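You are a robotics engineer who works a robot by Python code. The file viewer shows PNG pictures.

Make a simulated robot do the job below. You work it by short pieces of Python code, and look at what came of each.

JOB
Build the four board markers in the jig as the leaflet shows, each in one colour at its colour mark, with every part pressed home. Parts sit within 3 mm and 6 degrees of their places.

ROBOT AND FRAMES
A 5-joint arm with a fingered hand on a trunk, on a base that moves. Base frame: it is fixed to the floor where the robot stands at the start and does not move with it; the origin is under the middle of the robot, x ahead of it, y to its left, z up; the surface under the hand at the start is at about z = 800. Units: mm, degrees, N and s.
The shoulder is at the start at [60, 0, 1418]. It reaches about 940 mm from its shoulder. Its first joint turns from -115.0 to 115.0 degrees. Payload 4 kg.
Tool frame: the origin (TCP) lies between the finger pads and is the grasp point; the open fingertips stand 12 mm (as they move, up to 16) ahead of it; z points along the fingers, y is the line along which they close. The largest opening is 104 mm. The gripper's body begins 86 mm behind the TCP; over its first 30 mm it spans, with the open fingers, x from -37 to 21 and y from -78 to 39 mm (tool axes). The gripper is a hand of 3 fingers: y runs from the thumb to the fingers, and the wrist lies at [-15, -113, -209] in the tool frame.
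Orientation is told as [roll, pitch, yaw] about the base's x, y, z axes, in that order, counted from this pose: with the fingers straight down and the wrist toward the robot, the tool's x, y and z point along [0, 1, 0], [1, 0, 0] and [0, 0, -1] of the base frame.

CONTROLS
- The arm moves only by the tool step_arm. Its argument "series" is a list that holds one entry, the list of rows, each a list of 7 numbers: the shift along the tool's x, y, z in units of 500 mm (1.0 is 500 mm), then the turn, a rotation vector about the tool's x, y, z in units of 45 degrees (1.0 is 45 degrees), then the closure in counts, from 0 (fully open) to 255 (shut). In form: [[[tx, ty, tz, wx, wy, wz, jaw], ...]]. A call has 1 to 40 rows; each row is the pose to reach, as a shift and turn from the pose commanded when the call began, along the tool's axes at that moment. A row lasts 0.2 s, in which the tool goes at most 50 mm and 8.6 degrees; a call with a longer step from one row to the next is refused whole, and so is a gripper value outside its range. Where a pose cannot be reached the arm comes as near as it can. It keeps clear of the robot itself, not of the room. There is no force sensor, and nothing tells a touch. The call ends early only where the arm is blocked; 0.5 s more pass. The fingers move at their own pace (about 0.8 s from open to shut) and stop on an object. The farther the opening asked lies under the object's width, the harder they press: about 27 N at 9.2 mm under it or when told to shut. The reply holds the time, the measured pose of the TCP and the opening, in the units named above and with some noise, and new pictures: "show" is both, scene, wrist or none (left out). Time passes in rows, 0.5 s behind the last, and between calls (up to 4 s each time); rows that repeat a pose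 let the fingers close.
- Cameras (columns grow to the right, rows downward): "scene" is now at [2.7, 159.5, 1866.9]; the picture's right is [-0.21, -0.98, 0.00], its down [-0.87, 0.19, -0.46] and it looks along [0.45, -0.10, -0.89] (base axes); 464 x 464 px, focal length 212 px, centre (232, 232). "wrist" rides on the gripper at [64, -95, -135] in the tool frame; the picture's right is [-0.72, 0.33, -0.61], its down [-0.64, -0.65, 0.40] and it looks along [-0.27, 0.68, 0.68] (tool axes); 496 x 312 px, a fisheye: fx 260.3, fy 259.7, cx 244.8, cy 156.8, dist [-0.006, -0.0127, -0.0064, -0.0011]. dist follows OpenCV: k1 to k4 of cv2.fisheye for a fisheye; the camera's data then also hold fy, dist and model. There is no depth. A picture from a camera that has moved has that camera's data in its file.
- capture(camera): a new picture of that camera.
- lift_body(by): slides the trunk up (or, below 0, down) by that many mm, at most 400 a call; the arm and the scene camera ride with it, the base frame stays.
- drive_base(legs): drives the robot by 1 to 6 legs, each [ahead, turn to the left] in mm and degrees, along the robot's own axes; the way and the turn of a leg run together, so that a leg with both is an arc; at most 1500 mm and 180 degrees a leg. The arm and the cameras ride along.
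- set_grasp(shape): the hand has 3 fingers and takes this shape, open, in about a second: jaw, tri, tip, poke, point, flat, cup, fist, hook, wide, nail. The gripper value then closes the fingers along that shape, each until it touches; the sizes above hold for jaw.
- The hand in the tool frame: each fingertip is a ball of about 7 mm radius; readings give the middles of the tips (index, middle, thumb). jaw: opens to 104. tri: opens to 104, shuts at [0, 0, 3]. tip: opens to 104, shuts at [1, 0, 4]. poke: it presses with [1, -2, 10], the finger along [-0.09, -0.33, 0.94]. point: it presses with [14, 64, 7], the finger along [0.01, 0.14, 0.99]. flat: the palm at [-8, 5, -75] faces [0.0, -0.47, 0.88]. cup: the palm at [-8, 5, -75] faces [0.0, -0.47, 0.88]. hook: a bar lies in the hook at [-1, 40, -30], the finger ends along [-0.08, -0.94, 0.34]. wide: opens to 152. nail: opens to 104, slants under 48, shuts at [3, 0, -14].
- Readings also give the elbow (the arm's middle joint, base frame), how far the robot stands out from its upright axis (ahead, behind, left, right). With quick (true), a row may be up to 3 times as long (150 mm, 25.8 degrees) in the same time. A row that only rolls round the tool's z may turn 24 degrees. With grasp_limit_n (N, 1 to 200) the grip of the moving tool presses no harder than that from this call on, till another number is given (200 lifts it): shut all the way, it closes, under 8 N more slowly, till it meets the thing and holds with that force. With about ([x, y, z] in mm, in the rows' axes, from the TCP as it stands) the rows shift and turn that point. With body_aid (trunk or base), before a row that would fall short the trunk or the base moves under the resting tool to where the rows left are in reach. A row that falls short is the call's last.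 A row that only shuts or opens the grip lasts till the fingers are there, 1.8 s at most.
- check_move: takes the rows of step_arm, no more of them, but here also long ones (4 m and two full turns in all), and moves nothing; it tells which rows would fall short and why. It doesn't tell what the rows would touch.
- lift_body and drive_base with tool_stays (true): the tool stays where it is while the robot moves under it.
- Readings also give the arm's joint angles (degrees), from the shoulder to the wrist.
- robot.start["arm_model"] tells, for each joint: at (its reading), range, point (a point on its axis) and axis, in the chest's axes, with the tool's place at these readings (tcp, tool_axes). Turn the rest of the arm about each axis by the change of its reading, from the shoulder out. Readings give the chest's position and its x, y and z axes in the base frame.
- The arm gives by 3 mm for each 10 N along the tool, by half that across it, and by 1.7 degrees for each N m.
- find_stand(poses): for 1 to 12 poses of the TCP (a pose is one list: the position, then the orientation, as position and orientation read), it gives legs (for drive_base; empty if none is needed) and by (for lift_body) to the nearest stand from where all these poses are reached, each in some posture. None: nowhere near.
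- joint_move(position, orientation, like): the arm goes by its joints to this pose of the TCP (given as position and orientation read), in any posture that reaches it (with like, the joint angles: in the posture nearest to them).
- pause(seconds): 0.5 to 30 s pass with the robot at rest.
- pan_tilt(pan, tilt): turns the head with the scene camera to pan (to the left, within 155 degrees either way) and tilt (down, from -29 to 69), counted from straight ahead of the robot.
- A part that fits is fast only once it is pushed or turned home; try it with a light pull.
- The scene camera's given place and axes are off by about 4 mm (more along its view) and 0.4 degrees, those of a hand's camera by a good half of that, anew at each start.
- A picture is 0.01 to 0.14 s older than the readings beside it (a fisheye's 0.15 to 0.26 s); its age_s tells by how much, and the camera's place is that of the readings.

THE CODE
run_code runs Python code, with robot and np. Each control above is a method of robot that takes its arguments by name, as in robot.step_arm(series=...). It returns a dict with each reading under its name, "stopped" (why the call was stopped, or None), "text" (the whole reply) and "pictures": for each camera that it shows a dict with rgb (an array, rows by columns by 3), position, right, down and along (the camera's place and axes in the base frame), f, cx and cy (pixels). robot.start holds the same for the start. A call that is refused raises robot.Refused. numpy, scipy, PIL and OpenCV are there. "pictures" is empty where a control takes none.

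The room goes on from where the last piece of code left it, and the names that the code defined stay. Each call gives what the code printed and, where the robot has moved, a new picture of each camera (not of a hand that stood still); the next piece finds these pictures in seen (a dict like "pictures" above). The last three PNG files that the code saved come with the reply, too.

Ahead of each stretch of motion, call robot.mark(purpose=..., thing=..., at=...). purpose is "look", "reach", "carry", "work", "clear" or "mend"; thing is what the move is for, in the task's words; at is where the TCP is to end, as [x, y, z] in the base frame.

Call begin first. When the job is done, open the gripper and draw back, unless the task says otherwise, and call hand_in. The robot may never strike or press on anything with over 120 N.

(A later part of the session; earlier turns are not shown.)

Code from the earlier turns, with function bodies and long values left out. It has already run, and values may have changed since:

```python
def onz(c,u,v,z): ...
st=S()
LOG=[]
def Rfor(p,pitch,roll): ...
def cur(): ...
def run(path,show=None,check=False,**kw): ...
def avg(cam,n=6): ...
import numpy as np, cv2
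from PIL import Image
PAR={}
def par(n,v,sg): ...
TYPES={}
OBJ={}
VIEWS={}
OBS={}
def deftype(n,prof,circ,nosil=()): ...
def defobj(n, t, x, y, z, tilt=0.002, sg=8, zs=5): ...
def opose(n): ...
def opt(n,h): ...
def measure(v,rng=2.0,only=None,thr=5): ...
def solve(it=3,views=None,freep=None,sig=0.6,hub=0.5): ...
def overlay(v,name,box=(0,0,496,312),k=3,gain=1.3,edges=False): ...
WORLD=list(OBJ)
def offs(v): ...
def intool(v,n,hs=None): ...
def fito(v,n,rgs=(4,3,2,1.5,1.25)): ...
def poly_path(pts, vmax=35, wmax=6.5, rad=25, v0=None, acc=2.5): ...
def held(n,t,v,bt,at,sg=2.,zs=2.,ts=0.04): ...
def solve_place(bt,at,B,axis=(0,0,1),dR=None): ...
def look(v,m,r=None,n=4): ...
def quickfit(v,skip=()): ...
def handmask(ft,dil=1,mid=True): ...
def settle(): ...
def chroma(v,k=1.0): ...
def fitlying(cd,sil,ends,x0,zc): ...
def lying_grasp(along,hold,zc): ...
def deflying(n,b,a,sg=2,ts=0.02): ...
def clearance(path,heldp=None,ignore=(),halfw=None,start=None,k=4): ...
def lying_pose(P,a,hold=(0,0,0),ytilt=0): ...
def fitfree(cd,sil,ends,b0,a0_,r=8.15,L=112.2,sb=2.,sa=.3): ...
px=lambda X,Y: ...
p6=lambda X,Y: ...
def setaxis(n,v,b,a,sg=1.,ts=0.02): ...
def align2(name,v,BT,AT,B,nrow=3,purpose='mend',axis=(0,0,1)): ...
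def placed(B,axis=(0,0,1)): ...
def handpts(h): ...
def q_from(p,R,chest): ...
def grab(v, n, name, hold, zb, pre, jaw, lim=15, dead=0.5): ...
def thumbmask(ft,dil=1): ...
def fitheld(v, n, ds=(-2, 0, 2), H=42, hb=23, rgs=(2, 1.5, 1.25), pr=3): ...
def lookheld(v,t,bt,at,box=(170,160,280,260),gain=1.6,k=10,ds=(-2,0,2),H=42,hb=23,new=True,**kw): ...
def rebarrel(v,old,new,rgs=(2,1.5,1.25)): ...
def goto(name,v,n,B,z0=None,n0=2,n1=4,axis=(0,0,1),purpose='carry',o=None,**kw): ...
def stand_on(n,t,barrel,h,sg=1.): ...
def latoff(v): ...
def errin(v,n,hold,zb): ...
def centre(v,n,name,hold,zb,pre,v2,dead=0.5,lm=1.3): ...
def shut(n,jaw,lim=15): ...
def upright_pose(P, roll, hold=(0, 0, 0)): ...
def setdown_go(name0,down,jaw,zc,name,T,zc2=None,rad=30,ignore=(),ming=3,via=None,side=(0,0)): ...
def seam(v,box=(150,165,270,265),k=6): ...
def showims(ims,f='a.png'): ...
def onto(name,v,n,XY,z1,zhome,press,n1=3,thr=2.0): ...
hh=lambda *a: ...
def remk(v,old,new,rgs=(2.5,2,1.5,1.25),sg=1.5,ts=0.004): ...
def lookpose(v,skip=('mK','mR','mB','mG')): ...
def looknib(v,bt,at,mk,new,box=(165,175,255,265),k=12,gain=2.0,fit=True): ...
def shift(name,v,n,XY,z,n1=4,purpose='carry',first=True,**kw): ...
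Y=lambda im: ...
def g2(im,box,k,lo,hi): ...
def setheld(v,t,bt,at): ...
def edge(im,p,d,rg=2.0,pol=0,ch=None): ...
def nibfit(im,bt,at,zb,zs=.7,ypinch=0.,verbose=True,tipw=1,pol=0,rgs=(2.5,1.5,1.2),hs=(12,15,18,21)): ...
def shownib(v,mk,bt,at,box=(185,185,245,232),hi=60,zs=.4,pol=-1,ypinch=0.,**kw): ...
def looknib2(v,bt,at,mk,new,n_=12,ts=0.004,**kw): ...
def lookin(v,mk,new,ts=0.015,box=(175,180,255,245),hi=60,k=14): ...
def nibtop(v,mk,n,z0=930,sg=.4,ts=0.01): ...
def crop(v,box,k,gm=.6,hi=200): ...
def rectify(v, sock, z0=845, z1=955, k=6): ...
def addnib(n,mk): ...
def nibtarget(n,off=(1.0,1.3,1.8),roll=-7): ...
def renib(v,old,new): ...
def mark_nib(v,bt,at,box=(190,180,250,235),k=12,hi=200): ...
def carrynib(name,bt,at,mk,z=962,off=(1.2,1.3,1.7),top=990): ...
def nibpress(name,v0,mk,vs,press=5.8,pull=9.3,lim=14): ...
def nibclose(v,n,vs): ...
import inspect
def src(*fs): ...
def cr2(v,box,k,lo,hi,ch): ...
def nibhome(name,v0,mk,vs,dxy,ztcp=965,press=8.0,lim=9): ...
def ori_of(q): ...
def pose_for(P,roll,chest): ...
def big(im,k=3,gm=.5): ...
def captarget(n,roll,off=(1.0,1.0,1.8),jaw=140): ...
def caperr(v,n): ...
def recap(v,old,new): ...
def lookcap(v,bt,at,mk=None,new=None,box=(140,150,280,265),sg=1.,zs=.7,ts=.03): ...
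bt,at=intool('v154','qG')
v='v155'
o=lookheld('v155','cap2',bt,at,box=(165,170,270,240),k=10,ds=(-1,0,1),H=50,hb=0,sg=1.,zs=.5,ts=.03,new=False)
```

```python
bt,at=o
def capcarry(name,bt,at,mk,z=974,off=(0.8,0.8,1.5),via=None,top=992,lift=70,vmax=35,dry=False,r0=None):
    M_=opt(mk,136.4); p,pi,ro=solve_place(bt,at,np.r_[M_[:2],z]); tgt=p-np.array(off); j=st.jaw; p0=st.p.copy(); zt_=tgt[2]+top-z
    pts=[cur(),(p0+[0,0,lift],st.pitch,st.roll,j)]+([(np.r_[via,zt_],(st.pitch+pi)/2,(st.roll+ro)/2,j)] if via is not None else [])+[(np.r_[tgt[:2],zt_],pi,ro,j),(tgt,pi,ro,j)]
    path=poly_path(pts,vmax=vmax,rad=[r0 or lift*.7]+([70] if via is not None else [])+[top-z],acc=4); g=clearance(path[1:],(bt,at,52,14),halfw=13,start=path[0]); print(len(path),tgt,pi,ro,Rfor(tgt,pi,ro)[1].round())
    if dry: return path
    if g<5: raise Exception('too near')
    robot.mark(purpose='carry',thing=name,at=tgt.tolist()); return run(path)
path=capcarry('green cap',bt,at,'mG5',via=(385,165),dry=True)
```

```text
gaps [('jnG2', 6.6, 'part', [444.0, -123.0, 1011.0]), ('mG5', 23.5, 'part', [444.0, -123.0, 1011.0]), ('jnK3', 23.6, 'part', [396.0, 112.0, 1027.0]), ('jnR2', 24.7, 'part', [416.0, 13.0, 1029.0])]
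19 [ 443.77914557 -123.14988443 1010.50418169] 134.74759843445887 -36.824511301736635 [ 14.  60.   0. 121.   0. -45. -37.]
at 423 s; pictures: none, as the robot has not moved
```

```python
capcarry('green cap',bt,at,'mG5',via=(385,165),z=975); settle()
def lookcap(v,bt,at,mk,new,box=(110,150,280,270),k=7,ts=0.004):
    n='H'+v; look(v,handmask(st.last['fingertips']),n=6); held(n,'cap2',v,bt,at,sg=1.,zs=.5,ts=.03); quickfit(v,[n]+[m for m in WORLD if m[0] in 'mj'])
    held(n,'cap2',v,bt,at,sg=1.,zs=.5,ts=.03); free=fitheld(v,n,(-1,0,1),50,0,pr=2); VIEWS[v]['free']=free
    if new: remk(v,mk,new,ts=ts)
    o=intool(v,n); VIEWS[v]['free']=VIEWS[v]['free2']; overlay(v,'a.png',box,k,1.5); VIEWS[v]['free']=free
    B=opose(n)[0]; print('cap base',B.round(2),'tilt',np.degrees(opose(n)[1][:2]).round(1),'err',(B-opt(new or mk,136.4)).round(2),'offs',offs(v).round(2)); return o
bt,at=lookcap('v156',bt,at,'mG5','mG6')
```

```text
gaps [('jnG2', 7.6, 'part', [444.0, -123.0, 1012.0]), ('jnK3', 23.6, 'part', [396.0, 112.0, 1027.0]), ('mG5', 24.5, 'part', [444.0, -123.0, 1012.0]), ('jnR2', 24.7, 'part', [416.0, 14.0, 1029.0])]
19 [ 443.77914509 -123.14988475 1011.50418169] 134.74759843746529 -36.824511302754296 [ 14.  59.   0. 121.   0. -45. -37.]
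{'time_s': 427.5, 'position': [444.6, -123.7, 1015.1], 'orientation': [-25.0, -1.8, 14.7], 'width': 20.1, 'joint angles': [13.5, 59.0, 0.0, 120.9, 0.0, -45.1, -36.6], 'chest position': [-89.4, -0.2, 1418.5], 'stopped': None}
  err [ 0.8 -0.6  3.6] [ 0.2 -0.  -0.3]
settled 428.0 [444.7, -123.7, 1015.1] [-25.2, -1.8, 14.8] 20.1 [[5.8, 17.0, 4.6], [-11.2, 17.1, 3.6], [0.0, -18.4, 2.9]]
{'v156': 0.2}
v156 dpose [-0.9, -0.23, -0.16] [-0.02 -0.08 -0.12] offs [0.11 0.32 3.03]
14.5 [ 445.1 -124.6  976.6] [0.1 0.4]
14.4 [ 445.1 -124.8  976.6] [0.8 0.3]
Hv156 [ 445.1 -124.6  976.5] [0.2 0.3] 0.64 0.39
mG6 [ 446.1 -124.9  812.6] [-0.1 -0.2] 0.41 0.33
mG6 top [ 445.77 -125.27  948.99]
Hv156 in tool: axis at z=0 [-2.05  0.94] base [14.24 -0.53 35.28] tilt [-24.01   2.17]
cap base [ 445.09 -124.61  976.55] tilt [0.2 0.3] err [-0.68  0.66 27.55] offs [0.11 0.32 3.03]
at 428 s; pictures: scene, wrist, a.png
```

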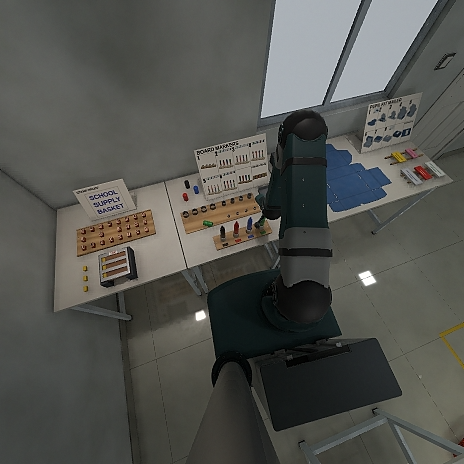

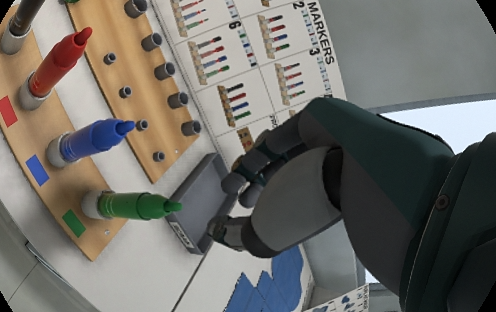

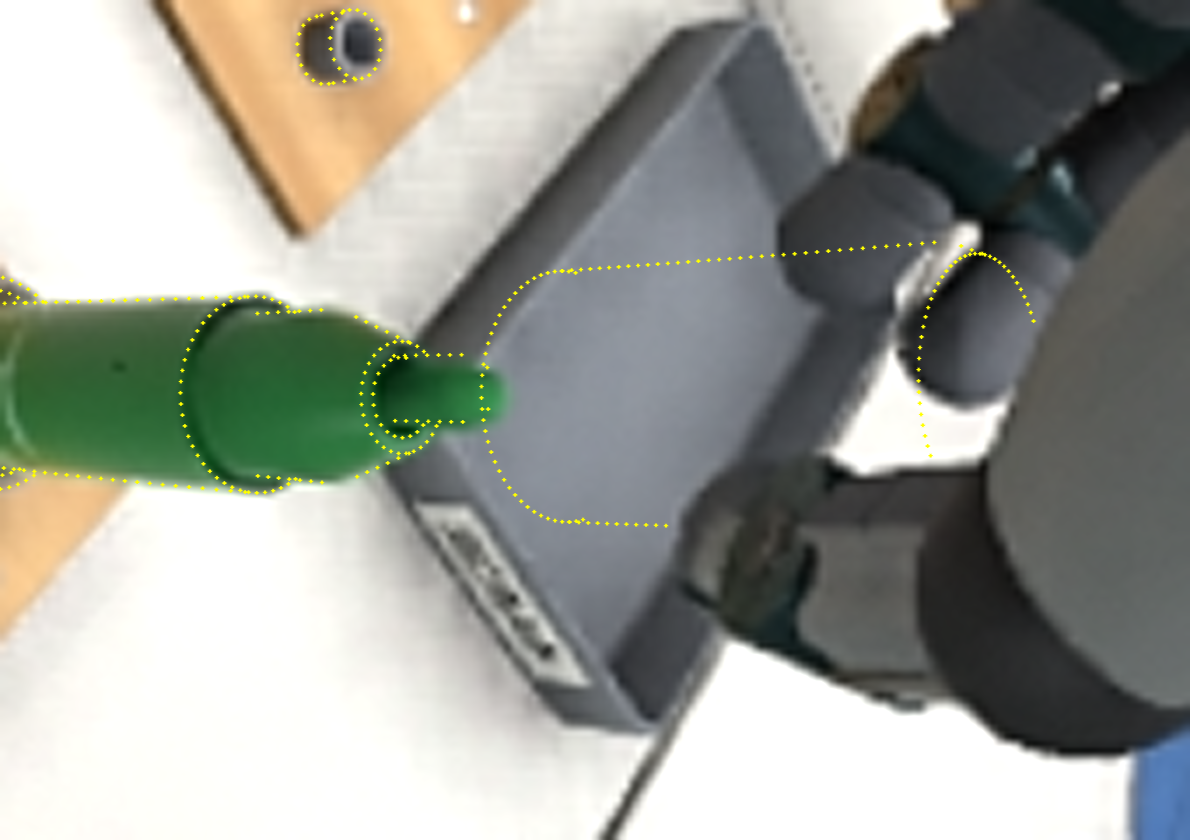

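```python
Sx=avg('scene',10); im=Sx['rgb']
Image.fromarray(cv2.resize((255*np.clip(im[175:265,175:285]/220,0,1)**.7).astype(np.uint8),None,fx=12,fy=12,interpolation=cv2.INTER_CUBIC)).save('a.png')
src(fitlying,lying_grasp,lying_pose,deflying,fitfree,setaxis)
```

```text
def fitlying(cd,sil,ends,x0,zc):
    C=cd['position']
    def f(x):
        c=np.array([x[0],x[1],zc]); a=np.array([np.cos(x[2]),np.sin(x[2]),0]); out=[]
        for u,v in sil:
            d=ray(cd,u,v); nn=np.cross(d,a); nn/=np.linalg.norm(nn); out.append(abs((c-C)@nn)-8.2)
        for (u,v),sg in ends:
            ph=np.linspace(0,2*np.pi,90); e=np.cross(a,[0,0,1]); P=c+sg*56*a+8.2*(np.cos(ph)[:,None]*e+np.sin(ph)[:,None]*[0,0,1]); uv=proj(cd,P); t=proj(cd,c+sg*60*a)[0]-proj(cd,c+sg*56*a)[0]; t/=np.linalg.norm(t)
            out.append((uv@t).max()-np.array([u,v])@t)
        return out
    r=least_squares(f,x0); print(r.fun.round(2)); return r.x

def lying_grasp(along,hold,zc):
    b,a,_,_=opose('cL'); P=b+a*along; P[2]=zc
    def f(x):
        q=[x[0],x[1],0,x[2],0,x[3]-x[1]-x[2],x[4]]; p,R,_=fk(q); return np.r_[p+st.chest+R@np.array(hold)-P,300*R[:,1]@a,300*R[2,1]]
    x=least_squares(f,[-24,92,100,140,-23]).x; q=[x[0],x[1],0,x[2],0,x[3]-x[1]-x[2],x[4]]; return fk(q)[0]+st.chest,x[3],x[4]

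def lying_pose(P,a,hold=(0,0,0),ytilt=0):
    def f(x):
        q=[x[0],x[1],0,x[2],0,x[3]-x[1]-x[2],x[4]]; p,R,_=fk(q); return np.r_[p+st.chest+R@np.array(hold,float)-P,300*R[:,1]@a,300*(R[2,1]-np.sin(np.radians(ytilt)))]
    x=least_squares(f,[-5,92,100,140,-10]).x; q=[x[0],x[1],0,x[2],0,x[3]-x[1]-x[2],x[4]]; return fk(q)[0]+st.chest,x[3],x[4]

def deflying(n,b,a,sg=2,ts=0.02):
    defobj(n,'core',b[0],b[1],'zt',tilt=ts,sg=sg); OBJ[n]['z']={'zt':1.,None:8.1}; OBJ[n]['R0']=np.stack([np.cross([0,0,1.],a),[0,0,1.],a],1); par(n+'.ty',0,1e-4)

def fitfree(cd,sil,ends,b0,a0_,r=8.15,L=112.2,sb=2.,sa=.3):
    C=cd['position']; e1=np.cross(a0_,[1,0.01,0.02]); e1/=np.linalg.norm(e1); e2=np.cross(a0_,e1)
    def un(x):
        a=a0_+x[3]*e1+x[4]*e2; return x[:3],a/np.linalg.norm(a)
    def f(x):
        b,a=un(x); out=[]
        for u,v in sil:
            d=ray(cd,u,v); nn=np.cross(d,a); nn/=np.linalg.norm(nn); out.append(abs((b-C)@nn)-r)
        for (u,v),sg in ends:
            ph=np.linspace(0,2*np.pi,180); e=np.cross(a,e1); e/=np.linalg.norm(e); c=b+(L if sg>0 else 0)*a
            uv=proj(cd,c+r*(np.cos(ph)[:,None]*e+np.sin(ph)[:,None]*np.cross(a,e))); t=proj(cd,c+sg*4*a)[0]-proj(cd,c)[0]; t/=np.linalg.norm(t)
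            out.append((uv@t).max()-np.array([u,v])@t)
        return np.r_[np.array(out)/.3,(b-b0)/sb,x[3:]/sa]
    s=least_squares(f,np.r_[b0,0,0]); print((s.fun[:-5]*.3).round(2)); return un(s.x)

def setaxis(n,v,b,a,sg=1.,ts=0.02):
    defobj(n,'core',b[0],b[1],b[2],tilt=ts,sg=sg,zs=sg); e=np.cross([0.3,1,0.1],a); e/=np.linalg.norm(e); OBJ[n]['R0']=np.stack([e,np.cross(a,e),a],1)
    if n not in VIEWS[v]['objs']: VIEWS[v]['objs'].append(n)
at 428 s; pictures: a.png
```

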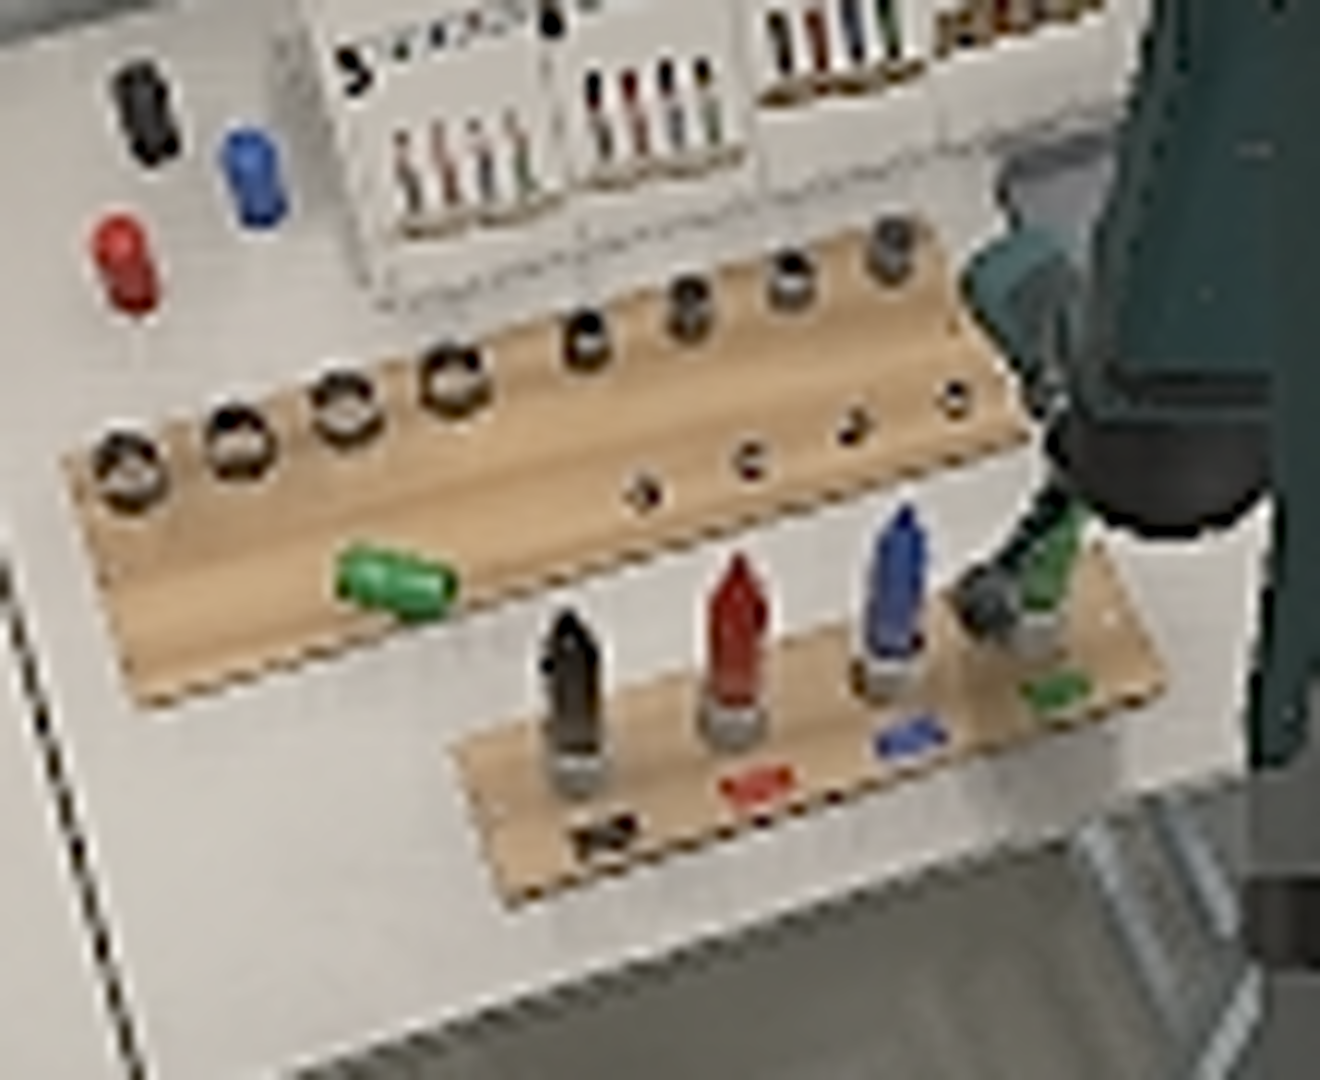

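```python
S0=Sx; r=robot.pause(seconds=1.0); st.last=r; Sx=avg('scene',20)
def sc_(S_,box=(196,213,220,233),k=40): return cv2.resize((255*np.clip(S_['rgb'][box[1]:box[3],box[0]:box[2]]/220,0,1)**.7).astype(np.float32),None,fx=k,fy=k,interpolation=cv2.INTER_CUBIC)
showims([sc_(S0),sc_(Sx)])
for nm,(u,w_),z in (('L',(175+335/12,175+570/12),822),('R',(175+458/12,175+596/12),822),('hbR',(175+128/12,175+465/12),830),('K',(175+568/12,175+612/12),966),('hnK',(175+643/12,175+492/12),820)):
    print(nm,onz(Sx,u,w_,z).round(1))
for n in WORLD: print(n,opose(n)[0].round(1),end='; ')
print([ (round(r_['time_s']),np.round(c_[0]).tolist(),round(c_[1]),round(c_[2])) for c_,r_ in LOG if abs(c_[2])>45])
```

```text
L [537.  193.1 822. ]
R [510.6 138.5 822. ]
hbR [611.2 281.4 830. ]
K [411.6  99.1 966. ]
hnK [549.5  41.1 820. ]
hbR [618.7 282.7 808.2]; hbG [625.5 228.1 808.2]; hbK [632.4 173.6 808.2]; hbB [639.2 119.1 808.2]; hcB [647.9  49.7 808.2]; hcK [654.7  -4.9 808.2]; hcG [661.7 -59.4 808.2]; hcR [ 668.6 -114.   808.2]; hnK [558.5  38.4 808.2]; hnB [565.2 -16.  808.2]; hnR [572.  -70.5 808.2]; hnG [ 578.8 -125.   808.2]; pR [738.1 270.  800.5]; pB [779.4 198.6 800.5]; pK [834.1 248.7 800.5]; sK [417.6  98.4 812.6]; sR [426.9  24.2 812.6]; sB [436.3 -50.  812.6]; sG [ 445.6 -124.3  812.6]; mK14 [418.3  98.2 812.6]; mR9 [427.3  24.5 812.6]; mB5 [436.4 -50.8 812.6]; mG6 [ 446.1 -124.9  812.6]; jnK3 [418.3  98.2 930.2]; jnB2 [436.4 -50.8 930.2]; jnR2 [427.3  24.5 930.2]; jnG2 [ 445.9 -124.   930.2]; [(134, [420.0, 92.0, 1033.0], 107, 79), (136, [421.0, 94.0, 1021.0], 107, 79), (138, [420.0, 95.0, 1003.0], 107, 79), (140, [416.0, 93.0, 960.0], 105, 79), (142, [416.0, 93.0, 947.0], 105, 79), (145, [418.0, 93.0, 992.0], 107, 79), (196, [423.0, 20.0, 1028.0], 98, 88), (198, [424.0, 23.0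, 1020.0], 96, 84), (200, [423.0, 23.0, 1003.0], 96, 85), (202, [425.0, 21.0, 937.0], 96, 85), (204, [425.0, 21.0, 937.0], 96, 85)]
at 429 s; pictures: scene, wrist, a.png
```

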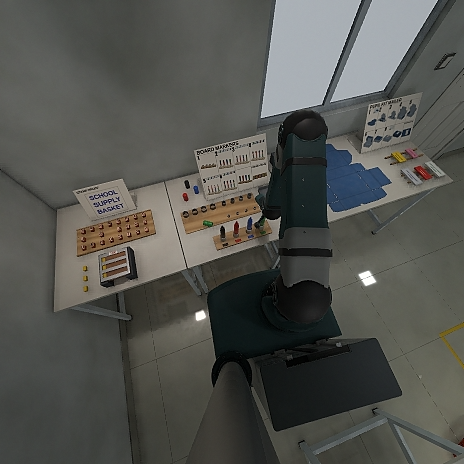

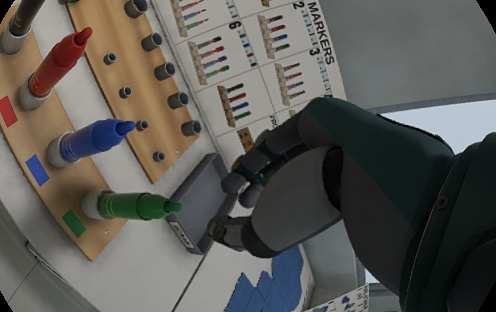

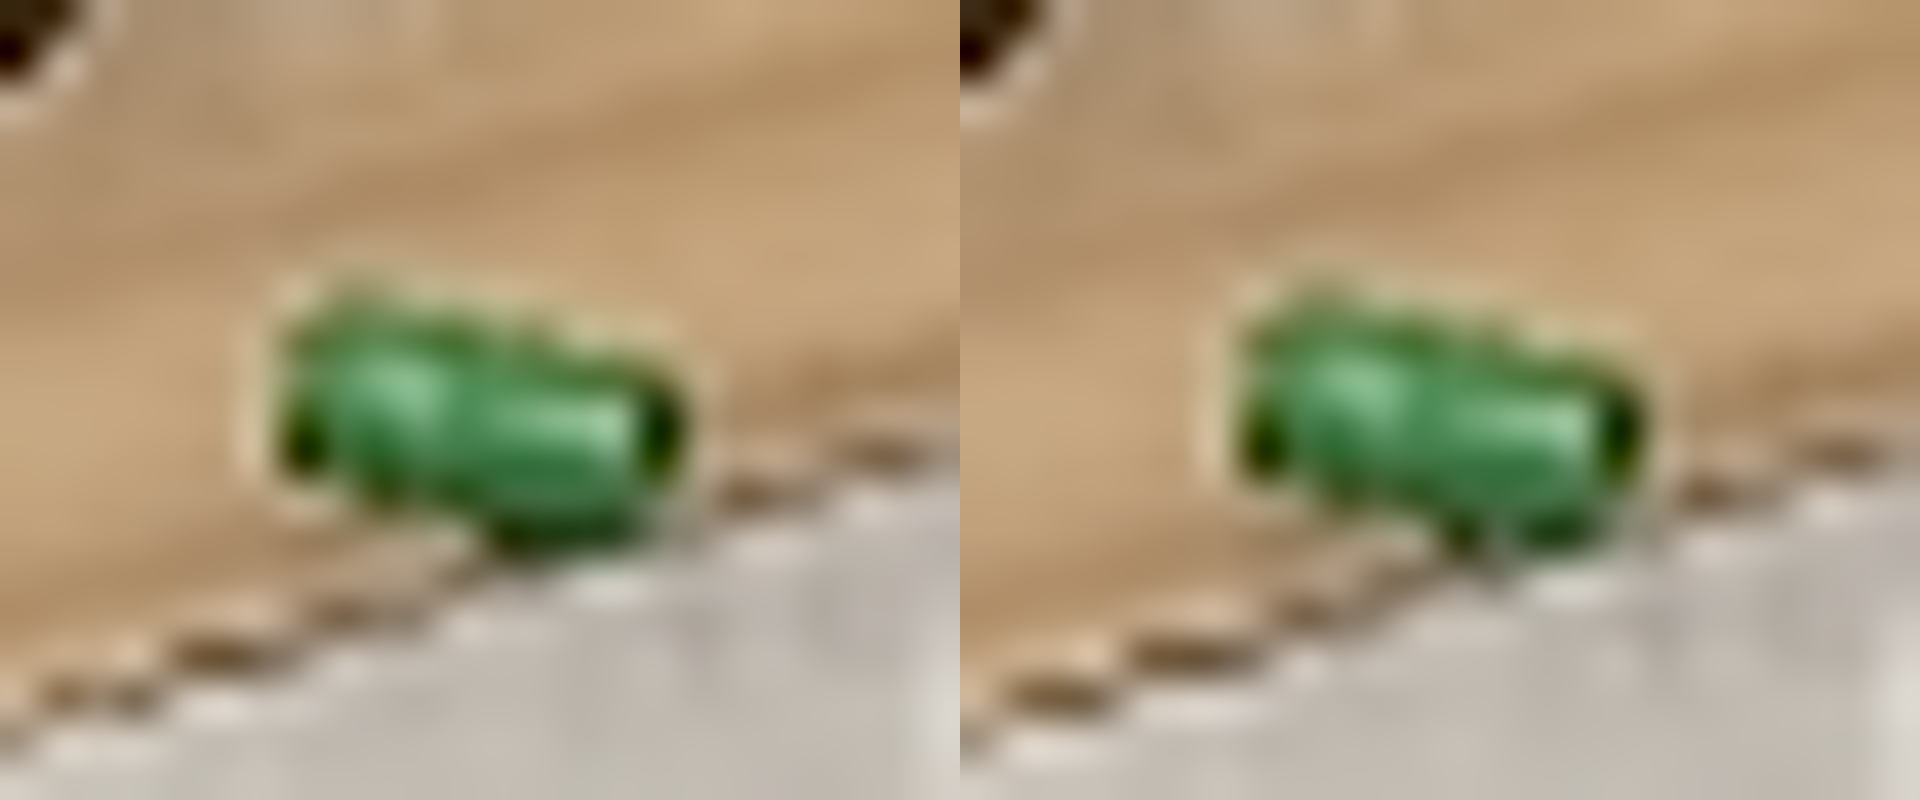

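```python
_hp=handpts
def handpts(h): return _hp(h)+[(-14,-90,-180,42),(-15,-113,-209,52)]
SHAPE='tip'; Pc=np.array([533,166,822.2]); ac=np.array([np.cos(np.radians(64)),np.sin(np.radians(64)),0])
import io,contextlib
def quiet(f,*a,**k):
    with contextlib.redirect_stdout(io.StringIO()) as s_: r=f(*a,**k)
    return r,s_.getvalue()
for ro in (0,10,20,30,40,50,60,70):
    for pi in (130,137,143,150,157):
        R,q,e=Rfor(Pc,pi,ro); p=Pc-R@[0.3,0,3]; R,q,e=Rfor(p,pi,ro); X=(p,pi,ro,150)
        g,t=quiet(clearance,[X],start=X,k=1)
        yt=np.degrees(np.arcsin(R[2,1]))
        if abs(yt)<20: print(ro,pi,'beta %.0f ytilt %.0f'%(np.degrees(np.arcsin(R[:,1]@ac)),yt),'at',(R.T@ac).round(2),q[[1,3,5]].round(),t.strip()[5:40])
```

```text
0 130 beta 40 ytilt 13 at [0.76 0.64 0.15] [ 96.  75. -41.] [('jnK3', -19.1, 'hand18', [532.0, 
0 137 beta 41 ytilt 6 at [0.76 0.65 0.07] [ 94.  74. -30.] [('jnK3', -3.5, 'hand18', [533.0, 1
0 143 beta 41 ytilt 0 at [0.76 0.65 0.  ] [ 93.  71. -21.] [('jnK3', 14.2, 'hand18', [533.0, 1
0 150 beta 41 ytilt -7 at [ 0.76  0.65 -0.08] [93. 67. -9.] [('hbK', 35.1, 'hand1', [533.0, 166
0 157 beta 39 ytilt -14 at [ 0.76  0.64 -0.16] [94. 60.  3.] [('hbK', 30.4, 'hand2', [534.0, 166
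10 130 beta 31 ytilt 12 at [0.82 0.52 0.23] [ 96.  75. -41.] [('jnK3', -24.3, 'hand18', [532.0, 
10 137 beta 32 ytilt 6 at [0.83 0.53 0.15] [ 94.  74. -31.] [('jnK3', -8.6, 'hand18', [533.0, 1
10 143 beta 32 ytilt -0 at [0.84 0.53 0.08] [ 93.  72. -21.] [('jnK3', 9.4, 'hand18', [533.0, 16
10 150 beta 32 ytilt -7 at [0.85 0.53 0.01] [ 93.  67. -10.] [('jnK3', 31.8, 'hand18', [533.0, 1
10 157 beta 31 ytilt -14 at [ 0.85  0.51 -0.07] [94. 61.  3.] [('hbK', 28.5, 'hand2', [534.0, 166
20 130 beta 23 ytilt 11 at [0.86 0.39 0.32] [ 96.  75. -42.] [('jnK3', -29.0, 'hand18', [532.0, 
20 137 beta 24 ytilt 4 at [0.88 0.4  0.24] [ 94.  74. -31.] [('jnK3', -14.1, 'hand18', [533.0, 
20 143 beta 24 ytilt -2 at [0.9  0.4  0.18] [ 93.  72. -22.] [('jnK3', 4.1, 'hand18', [533.0, 16
20 150 beta 23 ytilt -8 at [0.91 0.4  0.1 ] [ 93.  68. -10.] [('jnK3', 26.7, 'hand18', [533.0, 1
20 157 beta 22 ytilt -15 at [0.92 0.38 0.03] [94. 62.  2.] [('hbK', 29.6, 'hand2', [534.0, 165
30 130 beta 15 ytilt 8 at [0.87 0.26 0.41] [ 97.  75. -42.] [('jnK3', -32.1, 'hand18', [532.0, 
30 137 beta 16 ytilt 2 at [0.9  0.27 0.34] [ 95.  74. -32.] [('jnK3', -19.7, 'hand18', [533.0, 
30 143 beta 16 ytilt -4 at [0.92 0.27 0.27] [ 93.  72. -23.] [('jnK3', -1.6, 'hand18', [533.0, 1
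30 150 beta 15 ytilt -10 at [0.94 0.26 0.2 ] [ 93.  68. -11.] [('jnK3', 21.0, 'hand18', [533.0, 1
30 157 beta 14 ytilt -16 at [0.96 0.24 0.13] [93. 63.  1.] [('hbK', 33.4, 'hand2', [534.0, 165
40 130 beta 8 ytilt 5 at [0.86 0.14 0.5 ] [ 98.  75. -43.] [('jnK3', -31.5, 'hand18', [532.0, 
40 137 beta 8 ytilt -1 at [0.89 0.14 0.43] [ 95.  75. -33.] [('jnK3', -25.2, 'hand18', [533.0, 
40 143 beta 8 ytilt -6 at [0.92 0.13 0.37] [ 94.  73. -23.] [('jnK3', -7.8, 'hand18', [533.0, 1
40 150 beta 7 ytilt -12 at [0.95 0.12 0.3 ] [ 93.  69. -12.] [('jnK3', 14.9, 'hand18', [533.0, 1
40 157 beta 6 ytilt -18 at [0.97 0.1  0.23] [93. 64. -0.] [('jnK3', 37.9, 'hand18', [533.0, 1
50 130 beta 1 ytilt 0 at [0.81 0.02 0.59] [ 98.  75. -43.] [('mK14', -35.5, 'hand15', [532.0, 
50 137 beta 1 ytilt -5 at [0.85 0.01 0.52] [ 96.  75. -33.] [('jnK3', -29.9, 'hand18', [532.0, 
50 143 beta 0 ytilt -10 at [0.88 0.   0.47] [ 94.  73. -24.] [('jnK3', -14.1, 'hand18', [533.0, 
50 150 beta -1 ytilt -15 at [ 0.92 -0.01  0.4 ] [ 93.  70. -13.] [('jnK3', 8.4, 'hand18', [533.0, 16
60 130 beta -5 ytilt -5 at [ 0.74 -0.09  0.67] [ 99.  75. -44.] [('mK14', -36.0, 'hand15', [532.0, 
60 137 beta -6 ytilt -10 at [ 0.79 -0.1   0.61] [ 96.  75. -34.] [('jnK3', -34.5, 'hand18', [532.0, 
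60 143 beta -7 ytilt -14 at [ 0.82 -0.12  0.56] [ 94.  74. -25.] [('jnK3', -20.3, 'hand18', [532.0, 
60 150 beta -8 ytilt -19 at [ 0.86 -0.14  0.49] [ 93.  71. -14.] [('jnK3', 1.7, 'hand18', [533.0, 16
70 130 beta -11 ytilt -10 at [ 0.64 -0.19  0.74] [100.  74. -44.] [('mK14', -36.0, 'hand15', [532.0, 
70 137 beta -12 ytilt -15 at [ 0.7  -0.21  0.69] [ 97.  75. -35.] [('jnK3', -35.2, 'hand18', [532.0, 
70 143 beta -13 ytilt -18 at [ 0.73 -0.23  0.64] [ 95.  74. -26.] [('jnK3', -25.8, 'hand18', [532.0,
at 429 s; pictures: none, as the robot has not moved
```

```python
for c_,r_ in LOG:
    if r_['time_s']<210 and (r_['width']<30):
        f_=np.array(r_['fingertips']); print(round(r_['time_s']),r_.get('shape'),np.round(c_[0]).astype(int).tolist(),round(c_[1]),round(c_[2]),'j',round(c_[3]),'w',r_['width'],f_[:,1].tolist(),f_[:,2].tolist())
```

```text
10 jaw [636, 122, 884] 143 0 j 255 w 20.9 [13.6, 19.5, -13.2] [3.5, 3.0, 0.8]
15 jaw [433, -46, 943] 143 0 j 255 w 19.1 [13.1, 19.4, -13.7] [3.4, 2.9, 1.9]
16 jaw [436, -42, 929] 141 -4 j 255 w 19.1 [13.1, 19.4, -13.7] [3.4, 2.9, 1.9]
18 jaw [435, -42, 885] 141 -4 j 255 w 18.8 [12.8, 18.2, -13.7] [3.3, 2.8, 1.9]
19 jaw [435, -42, 879] 141 -4 j 255 w 16.1 [5.3, 16.4, -3.1] [0.5, 2.8, -1.2]
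27 jaw [630, 173, 886] 143 0 j 255 w 19.4 [15.2, 12.0, -20.8] [3.7, 3.5, 2.4]
30 jaw [421, 99, 935] 145 0 j 255 w 16.7 [15.2, 12.5, -19.4] [2.9, 3.0, 2.9]
32 jaw [418, 98, 884] 144 2 j 255 w 16.7 [15.4, 12.5, -19.4] [4.0, 2.4, 2.9]
33 jaw [418, 98, 889] 144 2 j 255 w 16.7 [15.3, 12.2, -19.4] [3.6, 3.7, 2.9]
34 jaw [418, 98, 893] 144 2 j 255 w 17.6 [15.3, 12.9, -19.4] [4.1, 4.0, 2.9]
35 jaw [418, 98, 880] 144 2 j 255 w 15.2 [15.0, 10.1, -18.2] [4.3, 3.3, 3.1]
36 jaw [418, 98, 890] 144 2 j 255 w 14.2 [14.7, 11.6, -19.0] [3.9, 3.4, 2.9]
38 jaw [419, 98, 883] 144 2 j 255 w 15.4 [14.7, 11.6, -18.4] [3.9, 3.4, 2.3]
45 jaw [626, 227, 887] 143 0 j 255 w 18.9 [16.8, 13.2, -21.4] [4.5, 3.3, 3.7]
49 jaw [448, -127, 936] 144 2 j 255 w 16.4 [16.2, 13.2, -19.3] [4.5, 3.3, 2.7]
52 jaw [447, -126, 885] 142 3 j 255 w 15.7 [15.3, 12.1, -19.3] [3.8, 4.0, 2.7]
60 jaw [619, 282, 887] 143 0 j 255 w 19.1 [15.4, 12.2, -23.2] [3.6, 4.3, 3.4]
63 jaw [431, 23, 936] 145 2 j 255 w 17.1 [13.5, 12.2, -21.7] [3.4, 4.3, 2.9]
66 jaw [429, 25, 886] 144 2 j 255 w 17.0 [13.1, 12.2, -19.5] [2.5, 4.3, 2.8]
74 jaw [647, 49, 913] 143 0 j 255 w 7.3 [10.5, 7.8, -16.1] [4.8, 3.9, 3.0]
78 jaw [439, -51, 1028] 144 0 j 255 w 5.3 [10.5, 7.8, -16.3] [4.8, 3.9, 3.4]
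79 jaw [440, -50, 1025] 142 1 j 255 w 5.2 [10.5, 7.8, -16.3] [4.8, 3.9, 3.4]
81 jaw [439, -50, 1009] 142 1 j 255 w 5.2 [10.5, 7.8, -16.3] [4.8, 3.9, 3.4]
83 jaw [439, -50, 927] 142 1 j 255 w 5.6 [10.5, 7.8, -16.3] [4.8, 3.9, 3.4]
89 jaw [430, -54, 931] 143 0 j 255 w 0.0 [1.6, 0.2, -1.1] [3.3, 1.9, 1.3]
94 jaw [439, -50, 926] 143 0 j 255 w 8.3 [9.8, 5.9, -19.7] [3.7, 3.8, 3.1]
95 jaw [439, -50, 934] 143 0 j 255 w 6.5 [9.7, 7.9, -17.0] [5.3, 3.5, 2.1]
96 jaw [439, -50, 927] 143 0 j 255 w 6.6 [9.7, 7.1, -17.0] [5.3, 3.0, 2.1]
103 jaw [655, -5, 914] 143 0 j 255 w 13.2 [12.5, 8.8, -17.8] [3.9, 3.3, 3.3]
106 jaw [418, 98, 1029] 142 2 j 255 w 0.0 [0.8, 2.4, -7.5] [3.3, 2.8, 3.3]
119 jaw [447, 174, 811] 141 -23 j 195 w 23.9 [18.0, 18.4, -19.1] [4.3, 3.9, 3.0]
121 jaw [447, 173, 808] 141 -23 j 255 w 12.0 [13.9, 12.8, -15.9] [5.2, 4.1, 3.1]
123 jaw [448, 174, 830] 141 -23 j 255 w 10.3 [10.2, 10.7, -16.0] [4.9, 2.9, 3.4]
134 jaw [420, 92, 1033] 107 79 j 255 w 11.8 [10.6, 9.9, -15.8] [5.2, 1.9, 1.6]
136 jaw [421, 94, 1021] 107 79 j 255 w 11.8 [10.6, 9.9, -15.8] [5.2, 1.9, 1.6]
138 jaw [420, 95, 1003] 107 79 j 255 w 11.8 [10.6, 9.9, -15.8] [5.2, 1.9, 1.6]
140 jaw [416, 93, 960] 105 79 j 255 w 11.8 [10.6, 9.9, -15.8] [5.2, 1.9, 1.6]
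142 jaw [416, 93, 947] 105 79 j 255 w 11.8 [10.6, 9.9, -15.8] [5.2, 1.9, 1.6]
152 jaw [661, -60, 911] 143 0 j 255 w 10.9 [10.3, 5.5, -19.2] [4.1, 3.6, 3.4]
152 jaw [661, -60, 911] 143 0 j 255 w 10.0 [10.0, 6.6, -15.8] [4.3, 2.7, 2.2]
156 jaw [449, -124, 1026] 143 1 j 255 w 8.5 [10.0, 6.7, -15.8] [4.3, 3.3, 2.2]
157 jaw [450, -124, 1026] 143 -1 j 255 w 8.5 [10.0, 6.7, -15.8] [4.3, 3.3, 2.2]
161 jaw [450, -124, 928] 144 -1 j 255 w 7.7 [10.0, 6.7, -15.8] [4.3, 3.3, 2.2]
168 jaw [671, -113, 910] 143 0 j 255 w 9.4 [9.1, 10.2, -14.9] [4.1, 3.7, 3.4]
169 jaw [671, -113, 910] 143 0 j 255 w 8.8 [9.1, 10.2, -14.3] [4.1, 3.7, 2.5]
173 jaw [427, 27, 1025] 141 -1 j 255 w 0.2 [2.9, 1.3, -5.4] [3.9, 3.4, 2.1]
179 tip [524, -7, 829] 143 -11 j 195 w 24.5 [19.4, -4.4, -20.1] [3.9, -47.5, 2.9]
182 tip [506, -15, 819] 142 -15 j 220 w 15.8 [17.1, -3.7, -16.1] [5.2, -47.2, 2.9]
185 tip [517, -12, 828] 143 -8 j 195 w 26.4 [18.8, -3.7, -19.2] [2.3, -47.2, 2.4]
187 tip [508, -10, 810] 143 -10 j 204 w 19.0 [16.8, -3.7, -18.2] [3.9, -47.2, 2.7]
189 tip [508, -10, 809] 143 -10 j 226 w 17.6 [13.1, -2.6, -12.2] [2.5, -55.1, 1.7]
190 tip [509, -10, 823] 143 -10 j 226 w 17.6 [13.1, -2.5, -12.2] [2.5, -58.8, 1.7]
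196 tip [423, 20, 1028] 98 88 j 226 w 17.3 [13.1, -2.5, -13.9] [2.5, -58.8, 2.1]
198 tip [424, 23, 1020] 96 84 j 226 w 17.7 [12.2, -2.5, -14.0] [3.3, -58.8, 2.2]
200 tip [423, 23, 1003] 96 85 j 226 w 17.5 [12.2, -2.5, -14.1] [3.3, -58.8, 1.7]
202 tip [425, 21, 937] 96 85 j 226 w 17.5 [12.2, -2.5, -14.1] [3.3, -58.8, 1.7]
204 tip [425, 21, 937] 96 85 j 190 w 27.2 [20.9, -2.6, -20.5] [4.1, -50.7, 2.0]
208 tip [561, 83, 884] 143 0 j 190 w 27.3 [20.9, -3.7, -20.5] [4.1, -47.6, 2.0]
at 429 s; pictures: none, as the robot has not moved
```

```python
SHAPE='jaw'
def handpts(h): return _hp(h)+[(-14,-90,-180,40),(-15,-113,-209,44)]
ro,pi=23,146.5
R=Rfor(Pc,pi,ro)[0]; p=Pc-R@[-1,0,3]; G_=(p-[1,1,1.5],pi,ro,135); H_=(G_[0]+[0,0,42],pi,ro,135)
pts=[cur(),(np.array([500,40,1005.]),142,0,160),(H_[0]+[0,0,40],pi,ro,135),H_]
path=poly_path(pts,vmax=42,rad=[90,35],acc=3.5); g=clearance(path+[G_],k=5); print(len(path))
assert g>12
robot.mark(purpose='mend',thing='green cap',at=G_[0].tolist()); run(path); settle()
look('v157',handmask(st.last['fingertips']),n=8); quickfit('v157'); print(offs('v157')); overlay('v157','b.png')
showims([crop('v157',(130,150,280,280),9,gm=.6,hi=200)])
```

```text
gaps [('jnK3', 14.4, 'hand19', [532.0, 165.0, 824.0]), ('mK14', 21.1, 'hand16', [532.0, 165.0, 824.0]), ('jnB2', 31.9, 'hand8', [471.0, -45.0, 1008.0]), ('hbK', 32.4, 'hand1', [532.0, 165.0, 824.0]), ('jnG2', 35.6, 'hand0', [444.0, -122.0, 1011.0])]
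20
{'time_s': 433.4, 'position': [533.4, 166.7, 868.0], 'orientation': [12.8, 5.4, -4.7], 'width': 47.8, 'joint angles': [-13.8, 85.4, 0.0, 78.1, 0.0, -17.3, 23.3], 'chest position': [-89.3, -0.1, 1418.5], 'stopped': None}
  err [1.1 1.4 2.2] [ 0.3 -0.1 -0.1]
settled 433.9 [533.3, 166.6, 868.0] [12.7, 5.4, -4.8] 47.8 [[5.4, 31.3, 4.2], [-11.3, 31.2, 3.7], [1.2, -32.1, 3.2]]
{'v157': 0.2}
v157 dpose [0.5, -0.03, -0.69] [ 0.02  0.05 -0.01] offs [2.02 1.42 2.29]
[2.02319417 1.41832161 2.29308002]
at 434 s; pictures: scene, wrist, b.png, a.png
```

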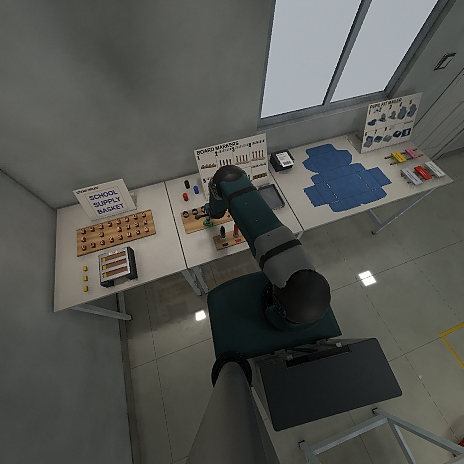

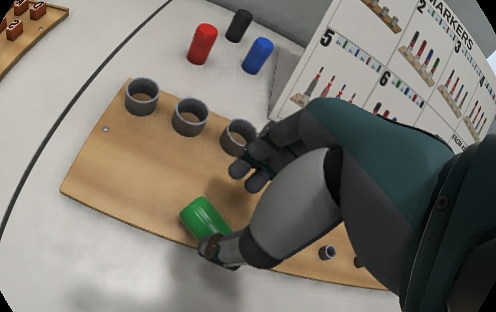

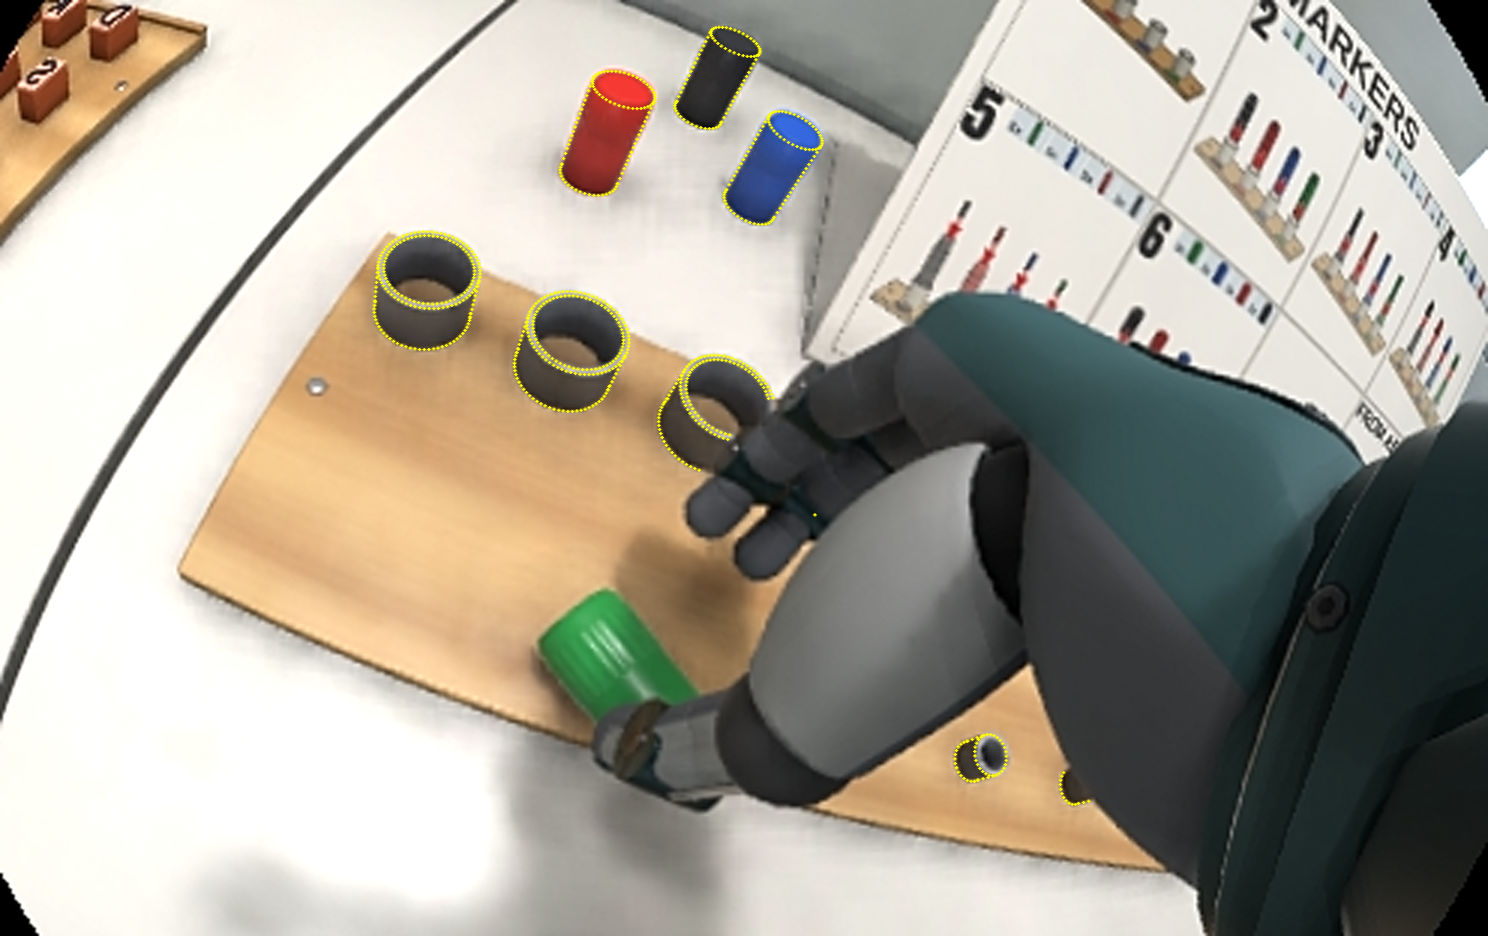

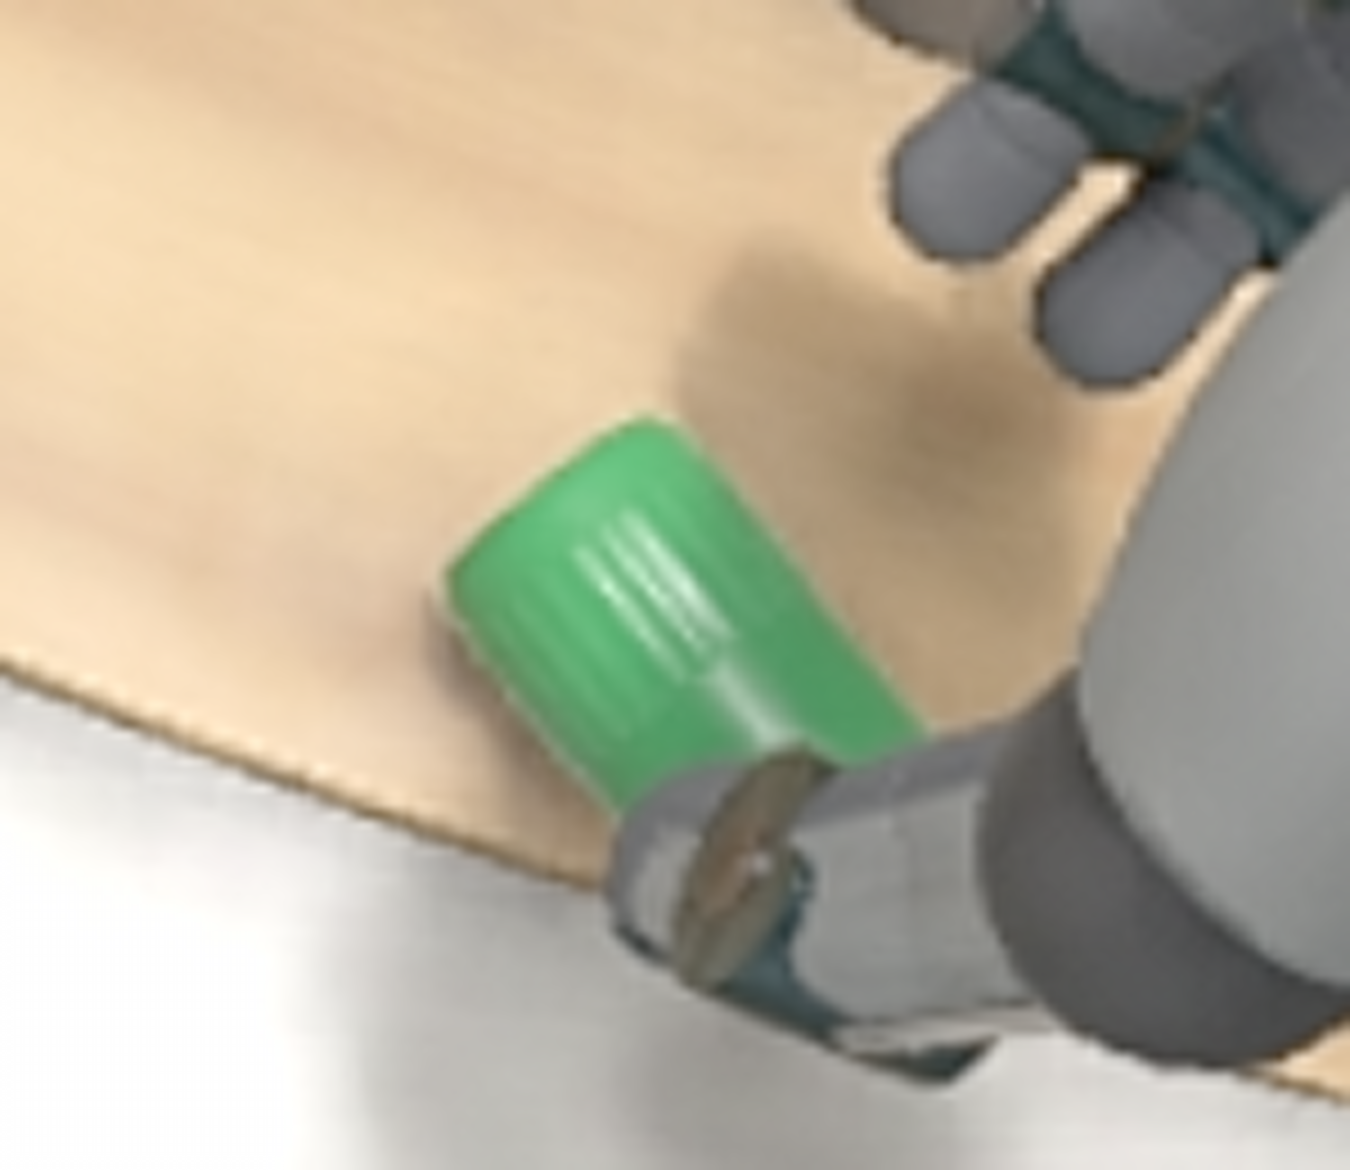

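```python
def deflycap(n,b,a,sg=3,ts=0.08):
    defobj(n,'cap2',b[0],b[1],'zb',tilt=ts,sg=sg); OBJ[n]['z']={'zb':1.,None:13.85}; OBJ[n]['R0']=np.stack([np.cross([0,0,1.],a),[0,0,1.],a],1); par(n+'.ty',0,1e-4)
v='v157'; deflycap('gL',Pc-26*ac,ac); VIEWS[v]['objs'].append('gL'); fr=VIEWS[v]['free']; VIEWS[v]['free']=thumbmask(st.last['fingertips']); chroma(v,1.)
fito(v,'gL',(5,4,3,2,1.5,1.25)); overlay(v,'a.png',(160,180,260,270),11,1.3); VIEWS[v]['free']=fr; chroma(v,.5)
b,a,_,_=opose('gL'); print(b,a,np.degrees(np.arctan2(a[1],a[0])),b+26*a); print(intool(v,'gL'))
```

```text
gL [515.4 142.5 822.1] [27.3 50.4] 0.25 0.13
[515.42807743 142.48979969 822.09542213] [ 4.76199208e-01  8.79337429e-01 -1.63811454e-07] 61.56254087539734 [527.80925685 165.35257284 822.09541787]
gL in tool: axis at z=0 [-253.2  -109.23] base [-35.63 -12.5   40.48] tilt [51.61 22.95]
(array([-35.62573042, -12.49981411,  40.47568308]), array([0.90084241, 0.40049787, 0.16758403]))
at 434 s; pictures: a.png
```

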